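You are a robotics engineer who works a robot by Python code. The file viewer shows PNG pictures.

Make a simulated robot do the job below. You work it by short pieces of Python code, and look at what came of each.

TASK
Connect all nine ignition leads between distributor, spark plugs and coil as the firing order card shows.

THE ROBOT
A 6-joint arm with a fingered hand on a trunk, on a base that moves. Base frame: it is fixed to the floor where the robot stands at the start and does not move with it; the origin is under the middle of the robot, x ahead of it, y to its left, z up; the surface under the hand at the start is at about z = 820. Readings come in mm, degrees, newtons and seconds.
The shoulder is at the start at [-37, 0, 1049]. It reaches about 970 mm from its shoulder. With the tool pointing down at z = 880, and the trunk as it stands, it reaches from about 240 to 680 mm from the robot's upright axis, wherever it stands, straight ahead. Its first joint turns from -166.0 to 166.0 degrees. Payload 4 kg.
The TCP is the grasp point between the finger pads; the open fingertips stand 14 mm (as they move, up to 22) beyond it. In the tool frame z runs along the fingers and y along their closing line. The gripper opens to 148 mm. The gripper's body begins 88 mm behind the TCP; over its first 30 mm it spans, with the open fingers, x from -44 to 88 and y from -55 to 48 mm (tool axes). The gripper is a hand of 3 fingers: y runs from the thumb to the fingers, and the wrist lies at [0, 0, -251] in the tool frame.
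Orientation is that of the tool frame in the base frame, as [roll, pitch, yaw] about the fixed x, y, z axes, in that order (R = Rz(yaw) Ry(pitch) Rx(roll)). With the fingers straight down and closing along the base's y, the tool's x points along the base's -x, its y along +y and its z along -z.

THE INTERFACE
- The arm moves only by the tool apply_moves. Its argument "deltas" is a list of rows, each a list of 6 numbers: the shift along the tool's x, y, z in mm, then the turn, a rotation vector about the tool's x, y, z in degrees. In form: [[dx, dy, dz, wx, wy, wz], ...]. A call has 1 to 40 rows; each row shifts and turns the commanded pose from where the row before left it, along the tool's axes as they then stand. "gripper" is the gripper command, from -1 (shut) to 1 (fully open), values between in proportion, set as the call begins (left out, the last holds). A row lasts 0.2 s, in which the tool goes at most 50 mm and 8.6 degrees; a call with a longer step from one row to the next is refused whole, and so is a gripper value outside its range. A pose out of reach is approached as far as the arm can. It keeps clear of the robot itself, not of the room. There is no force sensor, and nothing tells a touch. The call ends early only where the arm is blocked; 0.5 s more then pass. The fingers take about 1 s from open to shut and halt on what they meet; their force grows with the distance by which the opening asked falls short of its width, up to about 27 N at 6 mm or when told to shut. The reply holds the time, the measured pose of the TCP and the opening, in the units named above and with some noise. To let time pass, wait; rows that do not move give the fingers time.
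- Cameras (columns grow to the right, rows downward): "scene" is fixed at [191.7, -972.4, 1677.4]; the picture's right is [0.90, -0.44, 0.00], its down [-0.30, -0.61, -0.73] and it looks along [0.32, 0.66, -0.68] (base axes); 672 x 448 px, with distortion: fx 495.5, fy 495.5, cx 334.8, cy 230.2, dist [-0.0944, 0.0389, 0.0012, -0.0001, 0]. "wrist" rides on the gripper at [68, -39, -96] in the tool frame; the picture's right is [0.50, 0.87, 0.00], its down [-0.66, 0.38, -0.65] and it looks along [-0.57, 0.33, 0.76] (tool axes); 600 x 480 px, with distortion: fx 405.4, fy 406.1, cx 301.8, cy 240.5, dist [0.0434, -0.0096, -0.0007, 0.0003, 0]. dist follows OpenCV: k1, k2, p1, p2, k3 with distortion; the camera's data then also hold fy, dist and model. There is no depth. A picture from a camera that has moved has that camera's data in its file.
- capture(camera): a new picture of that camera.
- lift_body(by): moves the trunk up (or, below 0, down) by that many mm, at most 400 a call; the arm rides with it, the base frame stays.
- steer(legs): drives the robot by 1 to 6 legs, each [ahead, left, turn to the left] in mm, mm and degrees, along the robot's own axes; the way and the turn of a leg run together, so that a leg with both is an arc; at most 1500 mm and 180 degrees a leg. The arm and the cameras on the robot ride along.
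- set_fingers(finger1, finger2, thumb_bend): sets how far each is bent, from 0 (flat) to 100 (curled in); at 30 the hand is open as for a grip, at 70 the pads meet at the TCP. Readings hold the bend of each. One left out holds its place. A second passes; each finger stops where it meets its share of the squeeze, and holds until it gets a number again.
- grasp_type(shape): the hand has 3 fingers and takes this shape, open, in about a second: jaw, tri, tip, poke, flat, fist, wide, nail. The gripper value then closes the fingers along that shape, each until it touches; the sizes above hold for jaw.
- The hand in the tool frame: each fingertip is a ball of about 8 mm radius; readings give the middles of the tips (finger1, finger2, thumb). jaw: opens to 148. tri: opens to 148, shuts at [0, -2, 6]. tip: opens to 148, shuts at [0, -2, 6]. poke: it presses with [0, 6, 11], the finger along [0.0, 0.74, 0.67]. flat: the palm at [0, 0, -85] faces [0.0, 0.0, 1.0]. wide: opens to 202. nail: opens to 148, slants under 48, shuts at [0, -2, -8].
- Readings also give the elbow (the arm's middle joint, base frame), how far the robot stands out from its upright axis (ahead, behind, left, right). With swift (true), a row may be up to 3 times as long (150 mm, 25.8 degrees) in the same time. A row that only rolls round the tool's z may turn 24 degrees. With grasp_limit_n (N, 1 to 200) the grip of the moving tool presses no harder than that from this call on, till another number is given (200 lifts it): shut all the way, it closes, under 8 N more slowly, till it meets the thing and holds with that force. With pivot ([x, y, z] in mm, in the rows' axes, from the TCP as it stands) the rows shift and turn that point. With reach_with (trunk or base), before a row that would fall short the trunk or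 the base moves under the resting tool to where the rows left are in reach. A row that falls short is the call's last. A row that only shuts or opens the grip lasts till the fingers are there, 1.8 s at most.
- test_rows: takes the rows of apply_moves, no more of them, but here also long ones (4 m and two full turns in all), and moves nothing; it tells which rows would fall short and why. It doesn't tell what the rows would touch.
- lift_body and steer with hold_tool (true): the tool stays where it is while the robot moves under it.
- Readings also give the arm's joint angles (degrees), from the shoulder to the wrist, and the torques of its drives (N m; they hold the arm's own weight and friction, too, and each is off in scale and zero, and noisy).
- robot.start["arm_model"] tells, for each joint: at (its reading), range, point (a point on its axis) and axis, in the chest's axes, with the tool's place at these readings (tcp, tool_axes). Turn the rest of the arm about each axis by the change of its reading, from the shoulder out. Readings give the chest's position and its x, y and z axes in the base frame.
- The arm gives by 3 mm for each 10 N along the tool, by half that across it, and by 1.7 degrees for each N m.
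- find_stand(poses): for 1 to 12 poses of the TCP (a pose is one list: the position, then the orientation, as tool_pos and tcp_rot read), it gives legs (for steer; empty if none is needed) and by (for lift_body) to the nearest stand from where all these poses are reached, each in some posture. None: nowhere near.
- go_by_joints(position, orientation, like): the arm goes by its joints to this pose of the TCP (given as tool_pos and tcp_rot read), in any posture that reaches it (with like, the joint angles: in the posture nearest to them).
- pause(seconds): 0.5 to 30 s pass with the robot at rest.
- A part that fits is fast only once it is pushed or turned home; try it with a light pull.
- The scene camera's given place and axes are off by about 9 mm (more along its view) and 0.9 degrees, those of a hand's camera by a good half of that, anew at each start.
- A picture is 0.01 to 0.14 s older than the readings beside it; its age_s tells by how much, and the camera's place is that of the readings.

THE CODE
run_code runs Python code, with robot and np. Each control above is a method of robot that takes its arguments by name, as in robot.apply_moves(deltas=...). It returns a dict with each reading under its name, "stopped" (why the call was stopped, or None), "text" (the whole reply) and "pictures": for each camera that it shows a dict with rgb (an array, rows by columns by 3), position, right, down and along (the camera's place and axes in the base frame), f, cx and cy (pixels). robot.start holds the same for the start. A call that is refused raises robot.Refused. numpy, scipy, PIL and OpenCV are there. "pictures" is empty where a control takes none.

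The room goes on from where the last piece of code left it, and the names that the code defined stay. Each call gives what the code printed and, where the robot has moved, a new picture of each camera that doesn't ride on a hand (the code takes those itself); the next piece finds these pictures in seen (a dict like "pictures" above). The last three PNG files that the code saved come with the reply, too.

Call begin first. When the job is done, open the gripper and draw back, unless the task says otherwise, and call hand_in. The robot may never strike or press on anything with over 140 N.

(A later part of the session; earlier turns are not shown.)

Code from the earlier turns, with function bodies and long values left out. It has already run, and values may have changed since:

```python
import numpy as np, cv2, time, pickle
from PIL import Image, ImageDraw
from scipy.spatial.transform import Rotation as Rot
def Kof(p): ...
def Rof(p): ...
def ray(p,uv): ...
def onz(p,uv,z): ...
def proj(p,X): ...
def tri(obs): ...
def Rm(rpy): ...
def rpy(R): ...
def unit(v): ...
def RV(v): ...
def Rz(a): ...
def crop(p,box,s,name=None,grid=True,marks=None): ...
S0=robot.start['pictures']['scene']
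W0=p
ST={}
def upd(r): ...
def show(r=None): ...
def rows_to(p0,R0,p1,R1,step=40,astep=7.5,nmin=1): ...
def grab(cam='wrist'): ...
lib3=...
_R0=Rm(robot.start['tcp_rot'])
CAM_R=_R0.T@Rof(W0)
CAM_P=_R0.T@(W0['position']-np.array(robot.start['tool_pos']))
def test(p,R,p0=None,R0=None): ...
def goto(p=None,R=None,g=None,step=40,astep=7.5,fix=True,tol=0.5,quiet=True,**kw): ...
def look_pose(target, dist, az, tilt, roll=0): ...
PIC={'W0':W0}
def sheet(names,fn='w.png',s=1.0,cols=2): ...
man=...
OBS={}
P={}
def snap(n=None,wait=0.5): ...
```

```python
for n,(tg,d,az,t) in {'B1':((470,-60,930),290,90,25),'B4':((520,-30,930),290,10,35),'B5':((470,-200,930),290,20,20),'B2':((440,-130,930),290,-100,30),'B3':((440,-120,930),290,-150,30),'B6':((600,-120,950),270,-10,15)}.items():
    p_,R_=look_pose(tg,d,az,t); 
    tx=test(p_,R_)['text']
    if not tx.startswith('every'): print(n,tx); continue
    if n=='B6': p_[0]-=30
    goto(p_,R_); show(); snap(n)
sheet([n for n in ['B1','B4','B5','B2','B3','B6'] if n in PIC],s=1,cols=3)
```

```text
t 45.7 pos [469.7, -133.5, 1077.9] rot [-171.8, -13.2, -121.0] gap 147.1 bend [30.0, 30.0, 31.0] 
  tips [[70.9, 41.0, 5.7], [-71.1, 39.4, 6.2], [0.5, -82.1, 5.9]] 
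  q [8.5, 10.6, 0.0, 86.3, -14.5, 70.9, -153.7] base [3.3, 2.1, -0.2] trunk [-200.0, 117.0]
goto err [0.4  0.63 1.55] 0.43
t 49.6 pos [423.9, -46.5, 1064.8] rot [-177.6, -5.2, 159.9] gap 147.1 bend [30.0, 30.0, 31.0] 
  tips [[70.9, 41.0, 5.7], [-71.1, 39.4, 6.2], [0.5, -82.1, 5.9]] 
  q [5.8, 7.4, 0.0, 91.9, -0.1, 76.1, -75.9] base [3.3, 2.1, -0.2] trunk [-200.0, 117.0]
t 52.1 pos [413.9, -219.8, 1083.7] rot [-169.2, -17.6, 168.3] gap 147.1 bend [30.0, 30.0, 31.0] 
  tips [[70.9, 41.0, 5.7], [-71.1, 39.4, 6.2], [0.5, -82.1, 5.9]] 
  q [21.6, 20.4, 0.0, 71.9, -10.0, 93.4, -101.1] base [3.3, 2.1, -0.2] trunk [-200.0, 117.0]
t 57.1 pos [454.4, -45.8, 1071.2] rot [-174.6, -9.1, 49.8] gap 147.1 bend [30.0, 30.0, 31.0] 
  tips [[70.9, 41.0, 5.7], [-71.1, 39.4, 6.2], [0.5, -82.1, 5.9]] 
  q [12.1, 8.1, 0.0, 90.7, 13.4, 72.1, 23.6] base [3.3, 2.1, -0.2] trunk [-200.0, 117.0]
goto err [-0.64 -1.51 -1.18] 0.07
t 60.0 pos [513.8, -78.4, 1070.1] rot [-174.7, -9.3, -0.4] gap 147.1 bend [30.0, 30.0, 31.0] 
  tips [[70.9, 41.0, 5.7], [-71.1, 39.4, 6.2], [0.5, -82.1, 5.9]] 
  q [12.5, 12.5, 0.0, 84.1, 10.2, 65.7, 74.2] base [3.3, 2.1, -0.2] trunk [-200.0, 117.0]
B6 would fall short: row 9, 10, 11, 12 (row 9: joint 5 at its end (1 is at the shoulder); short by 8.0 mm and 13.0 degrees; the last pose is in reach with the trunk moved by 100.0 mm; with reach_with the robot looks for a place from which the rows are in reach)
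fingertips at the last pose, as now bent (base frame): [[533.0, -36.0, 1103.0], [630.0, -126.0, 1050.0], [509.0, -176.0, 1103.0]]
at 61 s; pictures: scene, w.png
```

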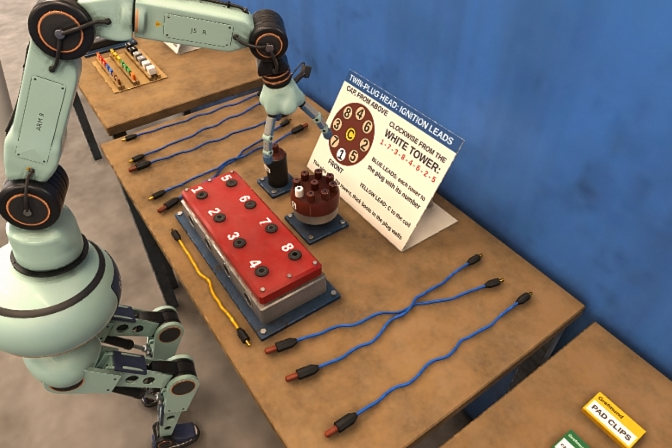

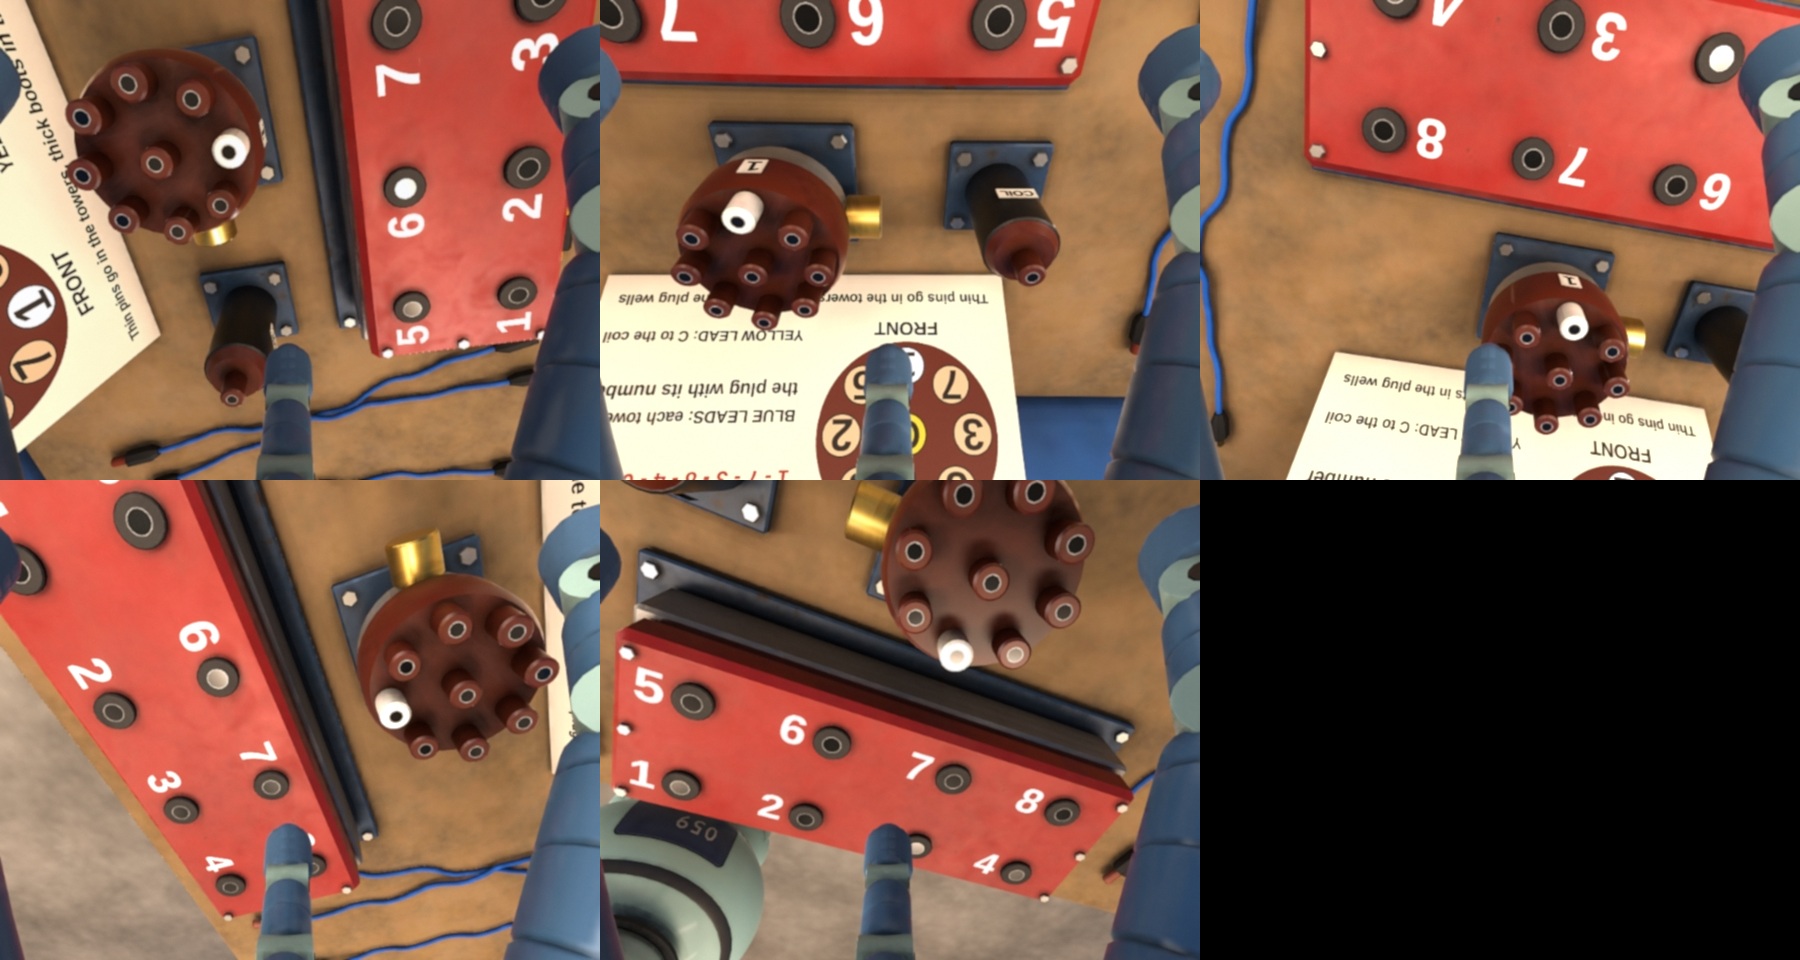

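```python
man2={'B1':((0,0),dict(w7=(396,21),w6=(405,187),w5=(412,308),w2=(527,168),w1=(518,294),t1=(228,152),t5=(191,99),t2=(128,84),t6=(81,118),t4=(81,176),t8=(122,221),t3=(177,232),t7=(220,205),tC=(154,163),coil=(231,399))),
'B4':((600,0),dict(w6=(807,18),w5=(999,20),t1=(737,221),t5=(691,239),t2=(684,276),t6=(716,310),t4=(764,322),t8=(805,309),t3=(818,276),t7=(792,239),tC=(752,276),coil=(1032,276))),
'B5':((1200,0),dict(w3=(1561,27),w2=(1721,58),w8=(1383,130),w7=(1532,160),w6=(1675,186),t1=(1574,328),t5=(1527,337),t7=(1612,351),t3=(1617,389),t8=(1590,419),t4=(1546,426),tC=(1559,379))),
'B2':((0,480),dict(w5=(139,521),w6=(217,678),w2=(114,711),w7=(271,785),w3=(180,811),w4=(230,885),t1=(396,715),t7=(406,667),t3=(456,629),t8=(517,632),t4=(544,673),t6=(524,722),t2=(475,751),t5=(425,749),tC=(466,695))),
'B3':((600,480),dict(w5=(692,701),w6=(831,744),w7=(953,780),w8=(1062,812),w1=(680,786),w2=(805,818),w4=(1016,873),t1=(956,656),t7=(915,617),t3=(914,551),t8=(963,495),t4=(1035,491),t6=(1076,544),t2=(1064,611),t5=(1015,654),tC=(991,582)))}
for n,(o,d) in man2.items():
    for k,uv in d.items(): OBS.setdefault(k,{})[n]=(uv[0]-o[0],uv[1]-o[1])
from scipy.optimize import least_squares
def corr(p,x):
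    q=dict(p);R=Rof(p);q['position']=np.array(p['position'])+R@x[:3];R2=R@RV(x[3:6])
    q['right'],q['down'],q['along']=R2.T; return q
def ba(OBS,names):
    keys=sorted(OBS)
    def res(x):
        C={n:corr(PIC[n],x) for n in names};out=[]
        for n in names:
            ks=[i for i,k in enumerate(keys) if n in OBS[k]]
            if not ks: continue
            X=x[6:].reshape(-1,3)[ks]; out.append((np.atleast_2d(proj(C[n],X))-np.array([OBS[keys[i]][n] for i in ks])).ravel())
        return np.concatenate(out)
    x0=np.r_[np.zeros(6),np.concatenate([P[k] for k in keys])]
    s=least_squares(res,x0,loss='soft_l1'); J=s.jac; cov=np.linalg.inv(J.T@J)*np.mean(s.fun**2)
    print('HE',s.x[:6],'sd',np.sqrt(np.diag(cov))[:6],'rms',np.sqrt(np.mean(s.fun**2)))
    for i,k in enumerate(keys): P[k]=s.x[6+3*i:9+3*i]
    for n in names:
        e=np.array([proj(corr(PIC[n],s.x),P[k])-OBS[k][n] for k in keys if n in OBS[k]]); print(n,e.mean(0),e.std(0))
    return s.x[:6]
names=['A1','A2','A3','A4','B1','B2','B3','B4','B5']
HE=ba(OBS,names)
for k in sorted(P): print(k,P[k])
```

```text
HE [ 4.43  0.87 -0.83 -0.68  0.48  0.18] sd [0.61 1.18 1.12 0.16 0.12 0.09] rms 1.1493076330799923
A1 [-0.16  0.48] [0.38 0.39]
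A2 [ 0.63 -0.99] [0.37 0.39]
A3 [-0.4   0.18] [0.33 0.37]
A4 [1.27 0.19] [0.44 0.41]
B1 [ 0.69 -1.23] [0.83 0.63]
B2 [-1.33  2.52] [0.53 0.45]
B3 [-0.24 -1.61] [0.23 0.91]
B4 [0.74 0.83] [0.43 0.23]
B5 [-0.88  0.36] [0.44 0.41]
coil [519.8   67.28 959.2 ]
t1 [ 507.21 -126.89  959.41]
t2 [ 557.25 -163.14  960.19]
t3 [543.17 -76.62 960.37]
t4 [ 593.33 -112.56  960.63]
t5 [ 524.75 -155.51  960.34]
t6 [ 585.54 -145.23  960.72]
t7 [514.91 -94.32 960.05]
t8 [575.61 -84.07 960.68]
tC [ 550.39 -119.83  959.77]
w1 [301.32 -10.94 931.12]
w2 [ 317.18 -107.73  930.25]
w3 [ 333.23 -205.46  929.72]
w4 [ 349.11 -304.24  929.81]
w5 [379.08   2.86 928.4 ]
w6 [395.36 -95.19 929.45]
w7 [ 411.87 -192.51  930.1 ]
w8 [ 427.17 -290.45  930.77]
at 61 s; pictures: none, as the robot has not moved
```

```python
def C(p): return corr(PIC[p] if isinstance(p,str) else p,HE)
for k in ['A2','B3']:
    p=PIC[k]; print(p['tp']+p['tR']@CAM_P-p['position'], Rot.from_matrix((p['tR']@CAM_R).T@Rof(p)).as_rotvec(degrees=True))
p_,R_=look_pose((370,-470,830),300,-80,30); print(p_,rpy(R_),test(p_,R_)['text'])
goto((400,-350,1080),R_); goto(p_,R_); show(); snap('C1')
sheet(['C1'],s=2)
```

```text
[-0.41  1.31  0.8 ] [-0.1   0.08  0.02]
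[0.68 0.94 0.33] [-0.16  0.08  0.05]
[ 354.09 -380.38  979.94] [-174.7    -9.34   69.66] every row is in reach
fingertips at the last pose, as now bent (base frame): [[419.0, -328.0, 983.0], [369.0, -459.0, 960.0], [279.0, -353.0, 982.0]]
goto err [-0.8 -2.2  1.5] 0.57
goto err [0.21 1.38 0.86] 0.17
t 64.7 pos [354.3, -379.0, 980.8] rot [-174.7, -9.5, 69.6] gap 147.1 bend [30.0, 30.0, 31.0] 
  tips [[70.9, 41.0, 5.7], [-71.1, 39.4, 6.2], [0.5, -82.1, 5.9]] 
  q [49.7, 29.3, 0.0, 77.3, 13.8, 76.6, -34.3] base [3.3, 2.1, -0.2] trunk [-200.0, 117.0]
at 65 s; pictures: scene, w.png
```

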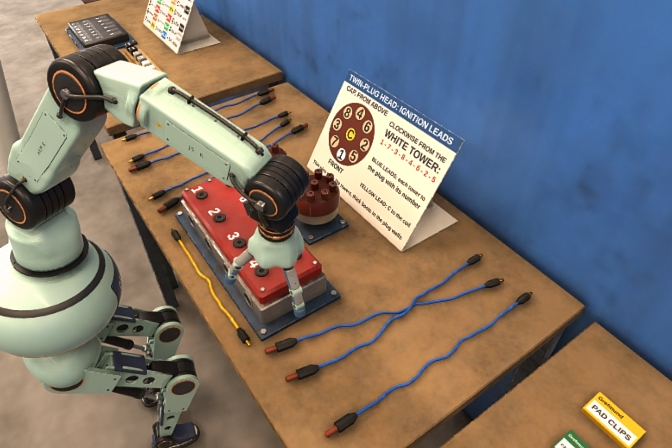

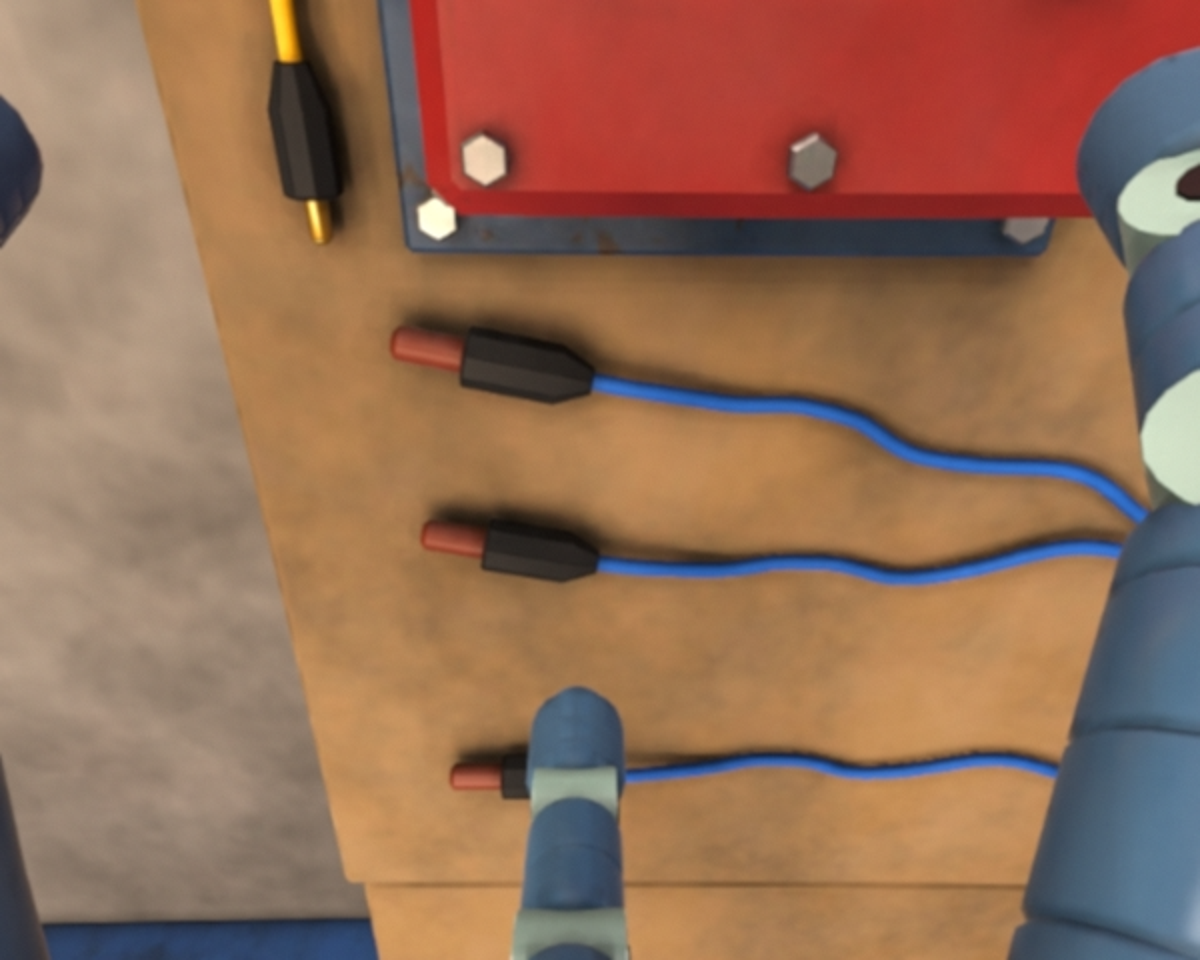

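```python
CMD={'p':ST['p'].copy(),'R':ST['R'].copy(),'n':1}
def moved(rows):
    for d in rows:
        CMD['p']=CMD['p']+CMD['R']@np.array(d[:3]); CMD['R']=CMD['R']@RV(d[3:])
LOG=[]
def dev():
    return ST['p']-CMD['p'], Rot.from_matrix(ST['R']@CMD['R'].T).as_rotvec(degrees=True)
def resync():
    CMD['p']=ST['p'].copy();CMD['R']=ST['R'].copy();CMD['n']=1
def goto(p=None,R=None,g=None,step=40,astep=7.5,hold=0,quiet=True,**kw):
    p=CMD['p'].copy() if p is None else np.array(p,float); R=CMD['R'].copy() if R is None else R
    rows=rows_to(CMD['p'],CMD['R'],p,R,step,astep)+[[0.]*6]*hold
    if g is not None: kw['gripper']=g
    for i in range(0,len(rows),40):
        r=upd(robot.apply_moves(deltas=rows[i:i+40],**kw)); moved(rows[i:i+40])
        if r['stopped']: print(r['text'][:600]); resync(); raise RuntimeError('stopped')
    e,a=dev(); LOG.append(np.r_[e,a])
    if np.linalg.norm(e)>4 or np.linalg.norm(a)>1.5 or not quiet: print('dev',e,a)
    return r
for n,(tg,d,az,t) in {'C2':((330,-460,830),230,-110,35),'C3':((350,-480,830),230,-20,25)}.items():
    p_,R_=look_pose(tg,d,az,t); print(p_,rpy(R_),test(p_,R_)['text'])
    p_[2]=max(p_[2],975)
    goto(p_,R_,quiet=False); snap(n); print(dev(), PIC[n]['position']-(CMD['p']+CMD['R']@CAM_P))
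sheet(['C2','C3'],s=1.5)
```

```text
[ 351.65 -400.2   914.1 ] [-177.23   -5.01   39.97] every row is in reach
fingertips at the last pose, as now bent (base frame): [[433.0, -386.0, 911.0], [324.0, -476.0, 898.0], [300.0, -338.0, 911.0]]
dev [ 1.85 -1.1  -2.2 ] [ 0.14 -0.13 -0.07]
(array([ 1.85, -1.  , -2.2 ]), array([ 0.14, -0.13,  0.13])) [ 0.78 -2.67 -3.9 ]
[ 304.83 -463.68  923.87] [-172.1   -13.64  129.14] every row is in reach
fingertips at the last pose, as now bent (base frame): [[289.0, -383.0, 930.0], [375.0, -491.0, 897.0], [241.0, -516.0, 930.0]]
dev [ 1.37 -0.72 -1.9 ] [0.2  0.16 0.26]
(array([ 1.67, -0.42, -1.9 ]), array([0.13, 0.1 , 0.06])) [ 1.14 -2.85 -3.29]
at 71 s; pictures: scene, w.png
```

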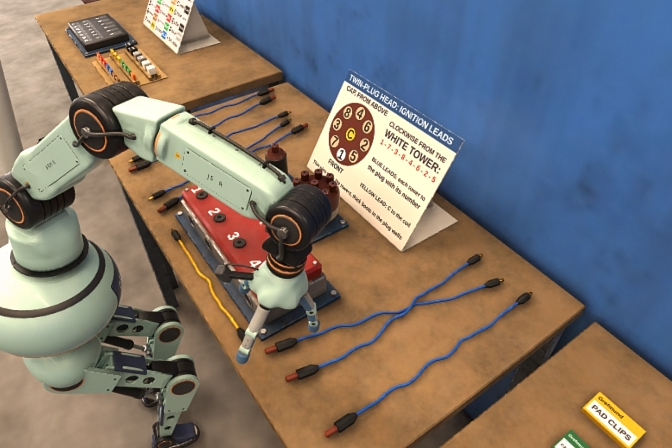

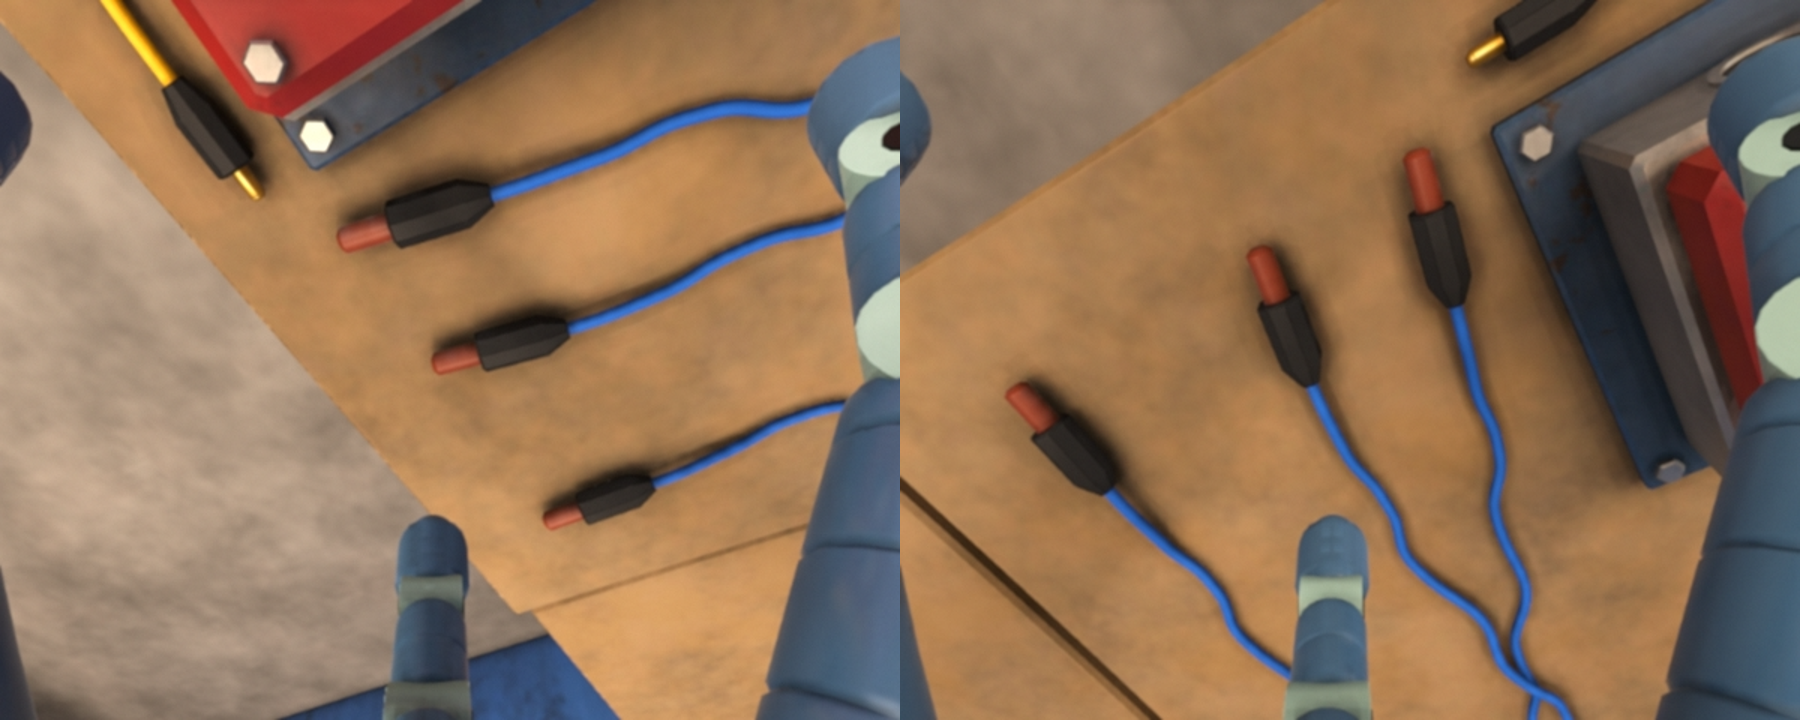

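```python
def u(x,y,s,ox=0,oy=0): return ((x-ox+.5)/s-.5,(y-oy+.5)/s-.5)
F={'b1tip':[u(392,343,2),u(338,240,1.5),u(1416,150,1.5,900)],'b1sh':[u(464,355,2),u(388,226,1.5),u(1431,209,1.5,900)],'b1tail':[u(594,383,2),u(492,195,1.5),u(1456,307,1.5,900)],
'b2tip':[u(422,535,2),u(432,363,1.5),u(1258,247,1.5,900)],'b2sh':[u(485,542,2),u(478,352,1.5),u(1277,299,1.5,900)],'b2tail':[u(599,565,2),u(569,329,1.5),u(1313,386,1.5,900)],
'b3tip':[u(451,776,2),u(544,521,1.5),u(1011,386,1.5,900)],
'ytip':[u(322,243,2),u(259,198,1.5),u(1469,60,1.5,900)],'ysh':[u(317,200,2),u(239,171,1.5),u(1503,41,1.5,900)],
'bolt':[u(437,218,2),u(316,136,1.5),u(1537,143,1.5,900)],'plate':[u(408,250,2),u(316,168,1.5),u(1494,133,1.5,900)]}
Q={}
for k,v in F.items():
    Q[k],e=tri([(C(n),uv) for n,uv in zip(['C1','C2','C3'],v)]); print(k,Q[k],e)
for a,b in [('b1tip','b1sh'),('b1sh','b1tail'),('b2tip','b2sh'),('b2sh','b2tail'),('ytip','ysh')]: print(a,b,np.linalg.norm(Q[a]-Q[b]))
print(tri([(C('C1'),u(346,881,2)),(C('C2'),u(521,611,1.5))]))
for n in PIC:
    p=PIC[n]; d=p['position']-(p['tp']+p['tR']@np.array([68,-39,-96.])); print(n,d,p['tR'].T@d, Rot.from_matrix((p['tR']@CAM_R).T@Rof(p)).as_rotvec(degrees=True))
crop(PIC['C1'],(120,20,320,220),6,'w.png')
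crop(PIC['C3'],(220,0,480,280),4.5,'w2.png')
```

```text
b1tip [ 299.35 -429.18  835.2 ] [1.39, 1.49, 0.13]
b1sh [ 322.71 -429.8   836.02] [0.59, 1.15, 0.57]
b1tail [ 367.21 -431.83  836.56] [0.75, 1.01, 0.35]
b2tip [ 313.72 -503.3   835.44] [1.81, 1.65, 0.36]
b2sh [ 337.34 -504.57  834.62] [0.63, 0.95, 0.37]
b2tail [ 381.62 -505.01  837.85] [1.1, 1.19, 0.1]
b3tip [ 335.31 -636.64  834.32] [1.32, 1.19, 0.21]
ytip [ 276.49 -401.57  833.28] [0.87, 0.79, 0.26]
ysh [ 275.1  -388.77  834.16] [0.8, 0.55, 0.65]
bolt [ 312.08 -385.77  841.4 ] [0.73, 0.67, 0.18]
plate [ 303.72 -398.65  833.94] [1.42, 1.35, 0.33]
b1tip b1sh 23.38810025084808
b1sh b1tail 44.546832260089644
b2tip b2sh 23.668380483150234
b2sh b2tail 44.40443070475448
ytip ysh 12.90296008146616
(array([ 279.27, -798.08,  785.74]), [1.35, 1.35])
W0 [-0.1   0.17  0.97] [ 0.1   0.17 -0.97] [0. 0. 0.]
A1 [-1.74 -1.03 -1.78] [ 0.26 -0.97  2.49] [-0.01  0.05 -0.12]
A2 [ 0.72 -1.38  0.13] [-1.4   0.42 -0.54] [-0.1   0.08  0.02]
A3 [ 0.35 -0.08  0.47] [-0.13  0.2  -0.55] [-0.16  0.14 -0.13]
A4 [ 1.67 -0.12 -0.67] [-1.52 -0.85  0.44] [-0.09  0.1  -0.01]
B1 [ 1.32 -0.01 -1.25] [-0.94 -0.97  1.22] [-0.18  0.01  0.06]
B4 [ 0.5  -2.12 -0.61] [-1.25 -1.79  0.57] [-0.12  0.16 -0.14]
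B5 [-0.89  0.13  0.73] [ 1.08 -0.14 -0.4 ] [-0.16 -0.01  0.02]
B2 [ 0.67 -0.38 -2.04] [-0.19  0.95  1.96] [-0.09  0.14 -0.02]
B3 [-0.73 -1.2   0.62] [-0.62  1.13 -0.84] [-0.16  0.08  0.05]
C1 [-0.12 -2.62 -1.08] [-2.64  0.86  0.58] [ 0.07  0.12 -0.03]
C2 [-0.55 -1.62 -0.95] [-1.55  0.92  0.77] [-0.07  0.05  0.05]
C3 [-0.4  -2.03 -0.57] [-1.42 -1.54  0.45] [-0.18  0.16  0.01]
at 71 s; pictures: w.png, w2.png
```

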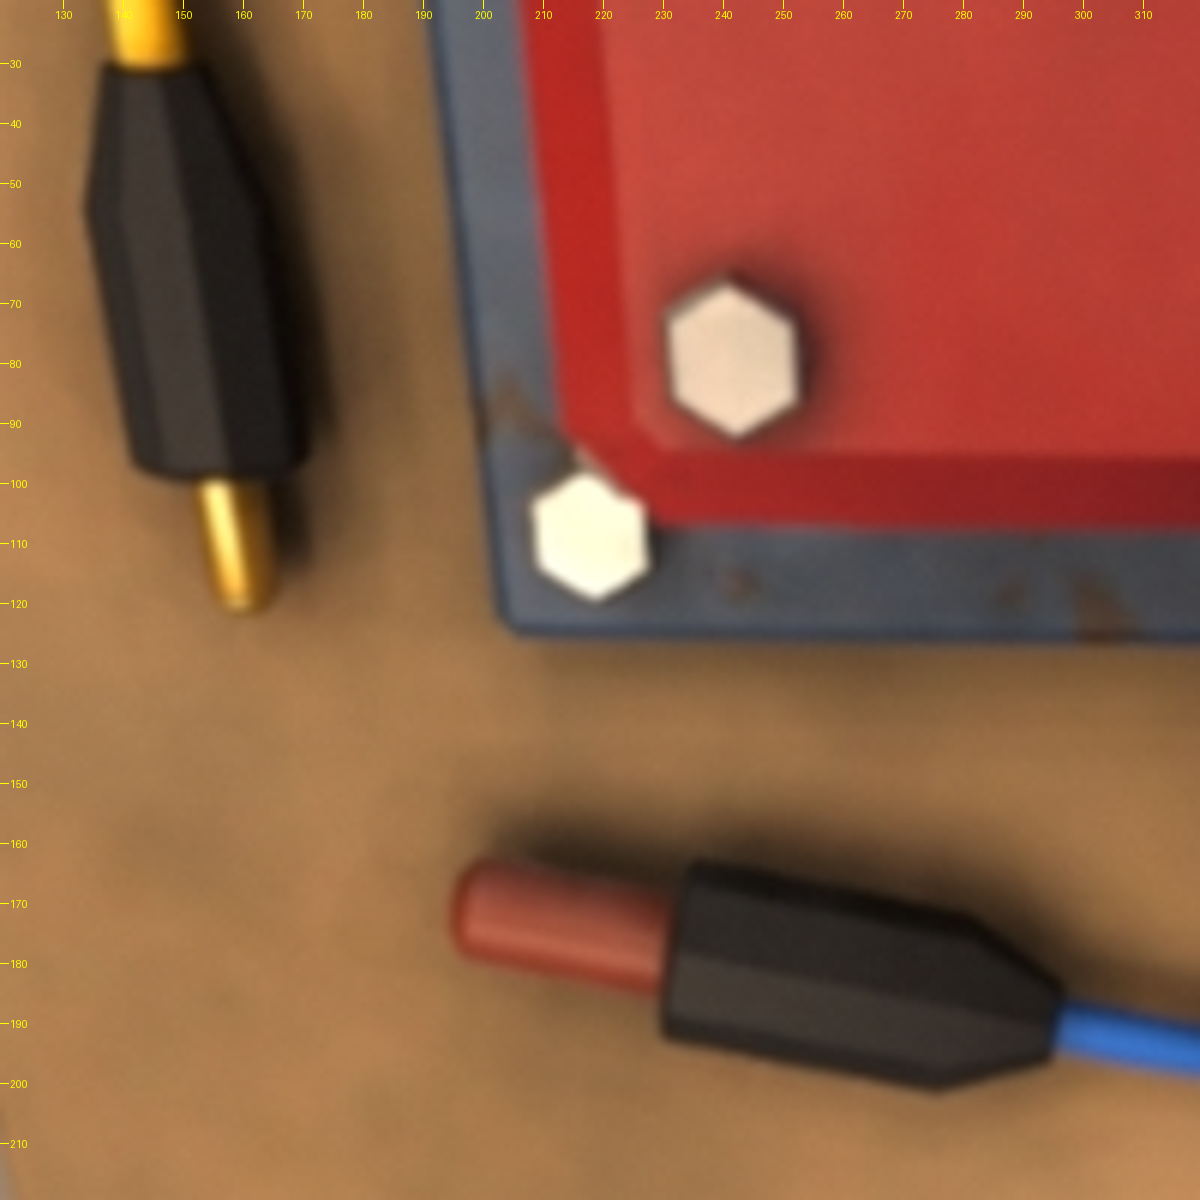

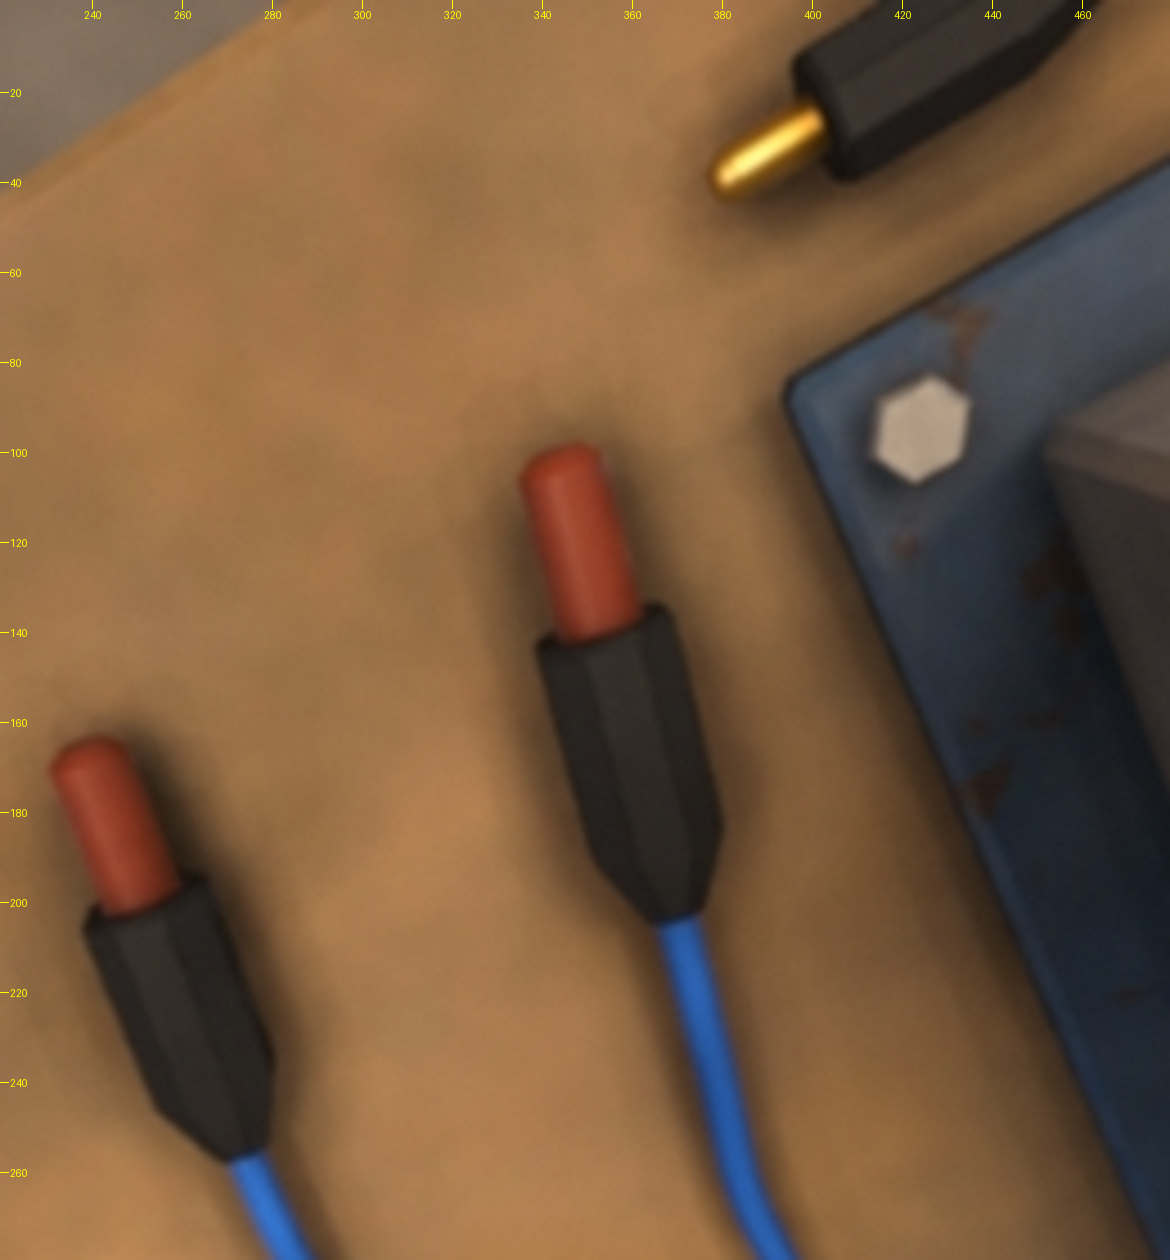

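```python
sp={'w1':(604,584),'w2':(657,652),'w3':(718,728),'w4':(785,812),'w5':(693,548),'w6':(750,612),'w7':(813,683),'w8':(884,762),'t1':(897,563),'tC':(943,547),'coil':(825,436),'t5':(932,581),'t2':(975,575)}
X=[P[k] for k in sp]+[Q[k] for k in ['b1tip','b1tail','b2tip','b2tail','b3tip','ytip','bolt']]
U=[u(*sp[k],3) for k in sp]+[u(*v,3) for v in [(796,1053),(891,1021),(858,1137),(956,1102),(977,1305),(748,1036),(790,993)]]
X=np.array(X);U=np.array(U)
s=least_squares(lambda x:np.r_[(proj(corr(S0,x),X)-U).ravel()/0.6,x[:3]/9,x[3:]/0.9],np.zeros(6),loss='soft_l1'); SE=s.x; print(SE,(proj(corr(S0,SE),X)-U).std(0))
SC=corr(S0,SE)
ZT=826
for n,uv,z in [('tblFL',(303,435),ZT),('tblBL',(862,248),ZT),('tblBR',(1752,918),ZT),('tblF',(858,1340),ZT),
 ('y1',(527,703),ZT+8),('p1',(1422,778),ZT+8),('p2',(1478,850),ZT+8),('p3',(1572,895),ZT+8),
 ('L1',(390,412),ZT+8),('L2',(412,473),ZT+8),('L3',(430,495),ZT+8),('L4',(475,583),ZT+8),('L5',(517,609),ZT+8),
 ('F1',(790,276),ZT+8),('F2',(797,301),ZT+8),('F3',(848,343),ZT+8),('F4',(853,370),ZT+8),('F5',(892,388),ZT+8),
 ('cardBL',(920,497),ZT),('cardBR',(1208,752),ZT),('cardBack',(1372,662),ZT)]:
    Q[n]=onz(SC,u(*uv,3),z); print(n,Q[n])
print('card top L',tri([(SC,u(1050,208,3)),(C('W0'),u(150,1000,2))]))
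AM=robot.start['arm_model']
AP=np.array(AM['point']);AX=np.array(AM['axis']);AQ=np.array(AM['at']);ARNG=np.array(AM['range']);ATR=np.array(AM['tool_axes'])
print(ATR)
def chest(r=None):
    r=r or ST['r']; return np.array(r['chest position']),np.array(r['chest axes']).T
def fk(q,ch=None,pts=False):
    cp,cR=ch or chest(); R=np.eye(3);t=np.zeros(3);J=[]
    for i in range(7):
        J.append(cp+cR@(R@AP[i]+t))
        if i==2: continue
        Ri=RV(unit(AX[i])*(q[i]-AQ[i])); t=t+R@(AP[i]-Ri@AP[i]); R=R@Ri
    p=cp+cR@(R@np.array(AM['tcp'])+t); Rt=cR@R@ATR.T
    return (p,Rt,J) if pts else (p,Rt)
for n in ['A1','A2','B1','B3','C1','C3']:
    p_,R_=fk(PIC[n]['q']); print(n,p_-PIC[n]['tp'],Rot.from_matrix(R_@PIC[n]['tR'].T).as_rotvec(degrees=True))
print(ST['r']['text'])
```

```text
[ -4.51  -1.85 -13.49  -0.85   0.17  -0.06] [0.41 0.66]
tblFL [ 90.34 510.46 826.  ]
tblBL [774.75 629.84 826.  ]
tblBR [ 975.14 -626.1   826.  ]
tblF [ 265.55 -620.94  826.  ]
y1 [215.48 -11.61 834.  ]
p1 [ 833.23 -406.56  834.  ]
p2 [ 825.61 -485.86  834.  ]
p3 [ 861.07 -551.94  834.  ]
L1 [181.86 498.81 834.  ]
L2 [184.44 372.65 834.  ]
L3 [194.37 325.91 834.  ]
L4 [207.68 167.47 834.  ]
L5 [234.68 113.38 834.  ]
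F1 [665.11 586.32 834.  ]
F2 [651.66 525.02 834.  ]
F3 [669.9  409.52 834.  ]
F4 [653.76 353.79 834.  ]
F5 [677.66 301.41 834.  ]
cardBL [629.87 118.23 826.  ]
cardBR [ 699.99 -301.11  826.  ]
cardBack [ 885.37 -271.02  826.  ]
card top L (array([ 776.62,  138.31, 1087.3 ]), [1.11, 1.11])
[[-0.98  0.   -0.18]
 [ 0.    1.    0.  ]
 [ 0.18  0.   -0.98]]
A1 [-2.34  0.68 -0.56] [-0.    0.04  0.08]
A2 [-0.6   0.3   0.08] [ 0.05  0.07 -0.07]
B1 [-0.41  0.03 -0.27] [ 0.08  0.01 -0.04]
B3 [-0.3   0.67 -0.21] [-0.    0.07 -0.05]
C1 [-0.18  0.08 -1.83] [ 0.2  -0.01 -0.08]
C3 [-0.13 -0.65  0.22] [-0.01 -0.12 -0.03]
time: 70.5
tool_pos: [306.5, -464.1, 973.1]
tcp_rot: [-172.1, -13.8, 129.2]
finger_gap: 147.1
shape: jaw
bend: [30.0, 30.0, 31.0]
fingertips: [[70.9, 41.0, 5.7], [-71.1, 39.4, 6.2], [0.5, -82.1, 5.9]]
joint angles: [52.8, 39.5, 0.0, 61.4, -0.2, 86.2, -93.4]
joint torques: [2.59, -23.15, 0.38, -7.91, -0.12, 0.45, 0.02]
elbow: [168.0, -212.4, 1279.7]
trunk travel left (down, up): [-200.0, 117.0]
robot x, y, heading: [3.3, 2.1, -0.2]
stands out: [433.0, 309.0, 351.0, 547.0]
chest position: [-67.2, 0.2, 1053.5]
chest axes: [[0.9839, 0.0, -0.1789], [0.0, 1.0, 0.0], [0.1789, 0.0, 0.9839]]
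at 71 s; pictures: none, as the robot has not moved
```

```python
CH={0:chest()}
Rdown=lambda yaw: Rm([180,0,yaw])
goto((330,-400,1080),Rdown(150))
goto((380,-250,1100),Rdown(160))
r=upd(robot.lift_body(by=55)); print(r['text']); CH[55]=chest()
r=upd(robot.lift_body(by=55)); print(r['text']); CH[110]=chest()
resync()
```

```text
time: 74.2
tool_pos: [380.6, -252.2, 1153.8]
tcp_rot: [-179.7, -0.1, 159.8]
finger_gap: 147.1
shape: jaw
bend: [30.0, 30.0, 31.0]
fingertips: [[70.9, 41.0, 5.7], [-71.1, 39.4, 6.2], [0.5, -82.1, 5.9]]
joint angles: [34.8, 8.5, 0.0, 88.4, 4.9, 76.1, -105.5]
joint torques: [1.34, -15.12, 0.37, -8.54, 0.13, 0.26, -0.03]
elbow: [101.0, -52.2, 1449.7]
trunk travel left (down, up): [-255.0, 62.0]
robot x, y, heading: [3.3, 2.1, -0.2]
stands out: [472.0, 292.0, 351.0, 340.0]
chest position: [-60.2, -1.0, 1106.5]
chest axes: [[0.9886, 0.0, -0.1507], [0.0, 1.0, 0.0], [0.1507, 0.0, 0.9886]]
time: 75.4
tool_pos: [381.2, -251.3, 1206.9]
tcp_rot: [-180.0, -0.5, 159.8]
finger_gap: 147.1
shape: jaw
bend: [30.0, 30.0, 31.0]
fingertips: [[70.9, 41.0, 5.7], [-71.1, 39.4, 6.2], [0.5, -82.1, 5.9]]
joint angles: [34.4, 9.6, 0.0, 92.9, 2.5, 74.1, -104.8]
joint torques: [0.68, -13.9, 0.49, -8.66, 0.13, 0.17, 0.02]
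elbow: [102.3, -54.9, 1519.9]
trunk travel left (down, up): [-310.0, 7.0]
robot x, y, heading: [3.4, 2.1, -0.2]
stands out: [471.0, 260.0, 351.0, 339.0]
chest position: [-40.2, 0.4, 1165.0]
chest axes: [[0.9968, 0.0, -0.0798], [0.0, 1.0, 0.0001], [0.0798, -0.0001, 0.9968]]
at 75 s; pictures: scene
```

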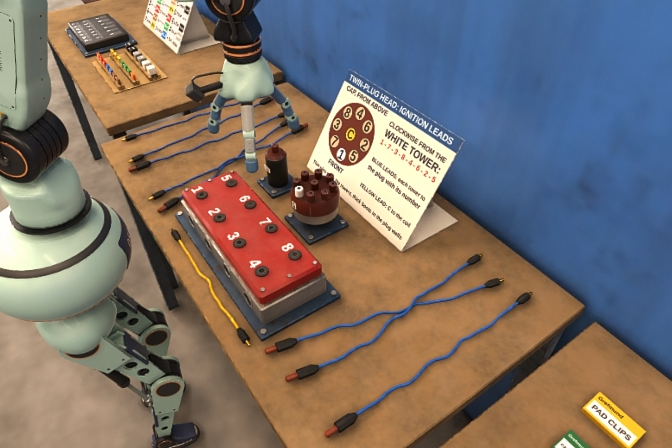

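```python
def pose(phi,t):
    f=np.radians(phi);t=np.radians(t);h=np.array([np.cos(f),np.sin(f),0]);up=np.array([0,0,1.])
    z=h*np.sin(t)-up*np.cos(t); y=-(h*np.cos(t)+up*np.sin(t)); return np.array([np.cross(y,z),y,z]).T
IDX=[0,1,3,4,5,6]
def rodr(a,th):
    K=np.array([[0,-a[2],a[1]],[a[2],0,-a[0]],[-a[1],a[0],0]]);return np.eye(3)+np.sin(th)*K+(1-np.cos(th))*K@K
AXU=[unit(a) if np.linalg.norm(a)>0 else a for a in AX]
def fkj(q,ch):
    cp,cR=ch;R=cR.copy();t=cp.copy();Jp=[];Ja=[]
    for i in IDX:
        Jp.append(R@AP[i]+t);Ja.append(R@AXU[i])
        Ri=rodr(AXU[i],np.radians(q[i]-AQ[i])); t=t+R@(AP[i]-Ri@AP[i]); R=R@Ri
    p=R@np.array(AM['tcp'])+t;Jp=np.array(Jp);Ja=np.array(Ja)
    return p,R@ATR.T,np.vstack([np.cross(Ja,p-Jp).T,Ja.T*200]),Jp
def ik(p,R,q0=None,ch=None,it=40):
    ch=ch or chest();q=np.array(ST['r']['joint angles'] if q0 is None else q0,float)
    for k in range(it):
        pp,RR,J,_=fkj(q,ch); e=np.r_[p-pp,200*Rot.from_matrix(R@RR.T).as_rotvec()]
        if np.linalg.norm(e)<0.2: break
        d=np.degrees(np.linalg.solve(J.T@J+25*np.eye(6),J.T@e)); d*=min(1,20/np.abs(d).max()); q[IDX]+=d; q[3]=max(q[3],-10)
    return q,np.linalg.norm(e)
def margin(q): return min(min(q[i]-ARNG[i,0],ARNG[i,1]-q[i]) for i in IDX)
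def iks(p,R,ch=None):
    q0=np.array([-np.degrees(np.arctan2(p[1],p[0]+20)),25,0,80,0,70,0.]);q,e=ik(np.array(p,float),R,q0,ch)
    q[6]=(q[6]+180)%360-180;q[4]=(q[4]+180)%360-180
    return q,e
def okq(p,R,ch=None):
    q,e=iks(p,R,ch); return '%4d/%4d/%4d'%(q[3],q[5],q[6]) if e<1 and margin(q)>1 else ('     lim     x' if e<1 else '      --     x')
for lv in [0,110]:
    print('trunk',lv)
    for nm,pt in [('t1',P['t1']+[0,0,20]),('t4',P['t4']+[0,0,20]),('t3',P['t3']+[0,0,20]),('w1',P['w1']+[0,0,20]),('w8',P['w8']+[0,0,20])]:
        for th in [0,20,40]: print(nm,th,' | '.join(okq(pt,pose(ps,-th),CH[lv]) for ps in range(0,360,45)))
    for nm,pt in [('L2',Q['L2']),('L4',Q['L4']),('F4',Q['F4']),('b1',Q['b1sh']),('stageL',np.array([420,260,834])),('stageR',np.array([520,-380,834]))]:
        print(nm,' | '.join(okq(pt,pose(ps,50),CH[lv]) for ps in range(0,360,45)))
```

```text
trunk 0
t1 0   83/  64/ 164 |   83/  64/ 119 |   83/  64/  74 |   83/  64/  29 |   83/  64/ -15 |   83/  64/ -60 |   83/  64/-105 |   83/  64/-150
t1 20   58/  93/ 167 |   70/  81/ 132 |   87/  61/  96 |  101/  40/  47 |  103/  36/ -26 |   94/  53/ -83 |   77/  74/-120 |   62/  90/-155
t1 40       --     x |   56/  99/ 136 |   90/  66/ 116 |  115/  28/  96 |  120/  15/ -86 |  102/  54/-112 |   71/  88/-129 |      lim     x
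t4 0   58/  75/ 168 |   58/  75/ 123 |   58/  75/  78 |   58/  75/  33 |   58/  75/ -11 |   58/  75/ -56 |   58/  75/-101 |   58/  75/-146
t4 20       --     x |   31/ 100/ 129 |   63/  72/  93 |   81/  49/  48 |   85/  42/ -17 |   74/  59/ -73 |   51/  84/-111 |       --     x
t4 40       --     x |       --     x |   66/  75/ 108 |   97/  34/  86 |  105/  14/ -56 |   86/  54/-100 |   42/  96/-116 |       --     x
t3 0      lim     x |   76/  67/ 126 |   76/  67/  81 |   76/  67/  36 |   76/  67/  -8 |   76/  67/ -53 |   76/  67/ -98 |   76/  67/-143
t3 20      lim     x |   59/  87/ 135 |   78/  66/ 100 |   94/  45/  54 |   98/  37/ -14 |   89/  52/ -74 |   72/  75/-114 |   53/  93/-149
t3 40       --     x |   37/ 110/ 135 |   80/  73/ 116 |  108/  35/  96 |  116/   9/ -65 |  100/  50/-106 |   67/  86/-123 |       --     x
w1 0      lim     x |  130/  45/ 132 |  130/  45/  87 |  130/  45/  42 |  130/  45/  -2 |  130/  45/ -47 |  130/  45/ -92 |  130/  45/-137
w1 20      lim     x |  120/  62/ 151 |  130/  51/ 123 |  140/  34/  83 |  145/  20/  -6 |  139/  36/ -88 |  129/  52/-126 |  119/  63/-154
w1 40      lim     x |  110/  80/ 160 |  128/  65/ 145 |      lim     x |      lim     x |      lim     x |  126/  67/-147 |  109/  81/-162
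w8 0   88/  59/ 142 |   88/  59/  97 |   88/  59/  52 |   88/  59/   7 |   88/  59/ -37 |   88/  59/ -82 |   88/  59/-127 |      lim     x
w8 20   68/  84/ 151 |   82/  68/ 116 |   98/  46/  77 |  108/  30/  14 |  105/  38/ -60 |   92/  59/-105 |   76/  78/-138 |      lim     x
w8 40   43/ 111/ 152 |   76/  81/ 128 |  106/  46/ 112 |  124/   7/ 109 |  119/  34/-110 |   94/  67/-124 |   62/  97/-142 |      lim     x
L2  129/  59/ -16 |      lim     x |  144/  44/  -3 |  118/  52/  26 |   90/  77/  28 |   73/  96/  12 |   77/  94/  -9 |  100/  77/ -20
L4      lim     x |      lim     x |      lim     x |  127/  59/  13 |  110/  73/  12 |  107/  78/   2 |  117/  71/  -5 |  138/  61/  -2
F4   76/  30/ -68 |   80/  15/  57 |   33/  66/  81 |       --     x |       --     x |       --     x |       --     x |       --     x
b1  112/  53/  33 |   77/  80/  37 |      lim     x |       --     x |   40/ 104/ -37 |   85/  65/ -44 |  118/  36/ -24 |      lim     x
stageL  129/  46/ -19 |  134/  39/   1 |  112/  49/  32 |   77/  79/  37 |   40/ 111/  22 |      lim     x |   66/  93/ -30 |  101/  64/ -33
stageR   98/  39/  46 |   57/  75/  57 |       --     x |       --     x |       --     x |       --     x |   82/  47/ -56 |  106/  22/  -7
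trunk 110
t1 0   96/  46/ 164 |   96/  46/ 120 |   96/  46/  75 |   96/  46/  30 |   96/  46/ -14 |   96/  46/ -59 |   96/  46/-104 |   96/  46/-149
t1 20   74/  75/ 169 |   84/  64/ 137 |   99/  45/ 105 |  112/  23/  61 |  114/  18/ -36 |  105/  37/ -94 |   90/  58/-127 |   77/  72/-158
t1 40   47/ 105/ 169 |   70/  84/ 144 |  100/  55/ 131 |  124/  26/ 139 |  129/  20/-154 |  111/  44/-131 |   82/  74/-138 |   54/  99/-159
t4 0   74/  57/ 168 |   74/  57/ 123 |   74/  57/  78 |   74/  57/  33 |   74/  57/ -11 |   74/  57/ -56 |   74/  57/-101 |   74/  57/-146
t4 20   41/  92/ 170 |   57/  78/ 135 |   78/  55/ 101 |   93/  32/  57 |   97/  25/ -22 |   87/  43/ -82 |   68/  67/-118 |   48/  87/-152
t4 40       --     x |   27/ 105/ 134 |   78/  63/ 121 |  107/  27/ 118 |  113/  12/-139 |   95/  44/-117 |   59/  81/-127 |       --     x
t3 0      lim     x |   90/  49/ 126 |   90/  49/  81 |   90/  49/  36 |   90/  49/  -8 |   90/  49/ -53 |   90/  49/ -98 |   90/  49/-143
t3 20      lim     x |   75/  70/ 140 |   91/  50/ 108 |  105/  28/  66 |  109/  19/ -19 |  101/  36/ -85 |   85/  58/-120 |   70/  75/-152
t3 40      lim     x |   57/  92/ 144 |   90/  61/ 129 |  117/  29/ 130 |  125/ -16/  19 |  109/  41/-127 |   79/  72/-133 |   45/ 103/-153
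w1 0      lim     x |  140/  21/ 132 |  140/  21/  87 |  140/  21/  42 |  140/  21/  -2 |  140/  21/ -47 |  140/  21/ -92 |  140/  21/-137
w1 20      lim     x |  129/  42/ 158 |  139/  31/ 141 |      lim     x |      lim     x |      lim     x |  138/  33/-143 |  128/  43/-160
w1 40      lim     x |  117/  63/ 166 |  135/  49/ 163 |      lim     x |      lim     x |      lim     x |  133/  51/-163 |  116/  64/-167
w8 0   98/  42/ 143 |   98/  42/  98 |   98/  42/  53 |   98/  42/   8 |   98/  42/ -36 |   98/  42/ -81 |   98/  42/-126 |      lim     x
w8 20   80/  68/ 154 |   93/  52/ 124 |  108/  31/  92 |  116/  12/  24 |  113/  22/ -77 |  101/  44/-113 |   86/  62/-143 |      lim     x
w8 40   58/  94/ 157 |   85/  68/ 138 |  113/  39/ 136 |  130/ -22/  -7 |  124/  31/-145 |  100/  56/-137 |   71/  83/-148 |      lim     x
L2  123/  54/   0 |  144/  71/   6 |  140/  60/ -17 |  117/  48/   8 |   90/  68/  20 |   71/  86/   9 |   74/  84/  -8 |   96/  67/ -15
L4      lim     x |      lim     x |      lim     x |  126/  48/  -1 |  110/  59/   6 |  105/  64/   1 |  114/  58/  -1 |  133/  50/  13
F4   76/  30/ -45 |   81/  22/  27 |   39/  58/  69 |       --     x |       --     x |       --     x |       --     x |       --     x
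b1  108/  51/  17 |   73/  73/  32 |      lim     x |       --     x |   42/  95/ -32 |   86/  59/ -32 |  117/  44/  -5 |      lim     x
stageL  127/  54/   0 |  132/  56/  -5 |  111/  48/  13 |   79/  70/  29 |   44/  99/  18 |   34/ 108/  -8 |   65/  83/ -25 |  100/  57/ -21
stageR   96/  40/  27 |   56/  69/  49 |       --     x |       --     x |       --     x |       --     x |   83/  45/ -40 |      lim     x
at 75 s; pictures: none, as the robot has not moved
```

```python
def path_ok(p,R,verbose=True,p0=None,R0=None,q0=None):
    p0=CMD['p'] if p0 is None else p0;R0=CMD['R'] if R0 is None else R0
    w=Rot.from_matrix(R0.T@R).as_rotvec(degrees=True);n=int(max(2,np.linalg.norm(p-p0)/25,np.linalg.norm(w)/5))
    q=np.array(ST['r']['joint angles'] if q0 is None else q0,float);m=999;jump=0;s5=999
    for i in range(1,n+1):
        q2,e=ik(p0+(np.array(p)-p0)*i/n,R0@RV(w*i/n),q); jump=max(jump,np.abs(q2-q).max());q=q2;s5=min(s5,abs(q[5]))
        m=min(m,margin(q) if e<1 else -999)
    if verbose or m<1 or jump>25: print('path: margin %.0f jump %.0f min|q5| %.0f end'%(m,jump,s5),q.round(0))
    return m>1 and jump<=25,q
def go(p=None,R=None,**kw):
    p=CMD['p'].copy() if p is None else np.array(p,float); R=CMD['R'].copy() if R is None else R
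    ok,q=path_ok(p,R,False)
    if not ok: raise RuntimeError('path not ok')
    return goto(p,R,**kw)
go((380,150,1150),Rdown(200))
for n,(tg,d,az,t) in {'D1':((260,330,830),380,100,10),'D2':((280,400,830),330,150,30),'D3':((560,380,830),400,60,15)}.items():
    p_,R_=look_pose(tg,d,az,t); print(p_,rpy(R_))
    go(p_,R_); snap(n)
sheet(['D1','D2','D3'],s=1.5)
```

```text
dev [-3.9 -1.2 -0.5] [ 0.01 -0.32  0.1 ]
[ 268.47  282.61 1080.82] [-163.58  -26.34 -113.8 ]
dev [-3.27 -3.11  1.88] [-0.25 -0.16  0.32]
[ 371.87  347.08 1005.93] [-174.7    -9.34  -60.34]
[ 522.6   315.   1094.99] [-166.58  -22.15 -152.56]
path: margin -999 jump 31 min|q5| 49 end [-36.  76.   0.  -6. -16. 128. -91.]
Traceback (most recent call last):
  File "code15", line 19, in <module>
    go(p_,R_); snap(n)
    ~~^^^^^^^
  File "code15", line 14, in go
    if not ok: raise RuntimeError('path not ok')
               ^^^^^^^^^^^^^^^^^^^^^^^^^^^^^^^^^
RuntimeError: path not ok
at 83 s; pictures: scene
```

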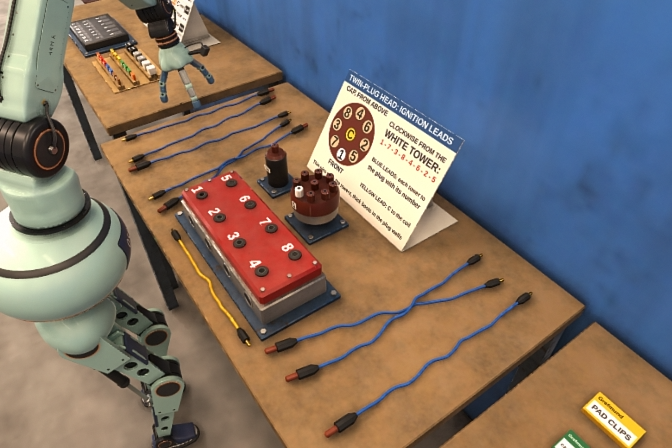

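```python
p_,R_=look_pose((570,380,830),380,30,35); print(p_,rpy(R_))
go(p_,R_); snap('D3')
sheet(['D1','D2','D3'],s=1.5)
print(np.array(LOG))
```

```text
[ 440.47  305.09 1036.97] [-177.23   -5.01  179.97]
[[ 1.85 -1.1  -2.2   0.14 -0.13 -0.07]
 [ 1.37 -0.72 -1.9   0.2   0.16  0.26]
 [ 0.9  -0.8   1.2  -0.09  0.05  0.2 ]
 [ 3.2  -1.4  -1.9  -0.4   0.36 -0.1 ]
 [-3.9  -1.2  -0.5   0.01 -0.32  0.1 ]
 [-3.27 -3.11  1.88 -0.25 -0.16  0.32]
 [-0.17 -0.68  0.57  0.   -0.33  0.09]
 [-2.57 -0.89  0.93 -0.13 -0.11 -0.06]]
at 88 s; pictures: scene, w.png
```

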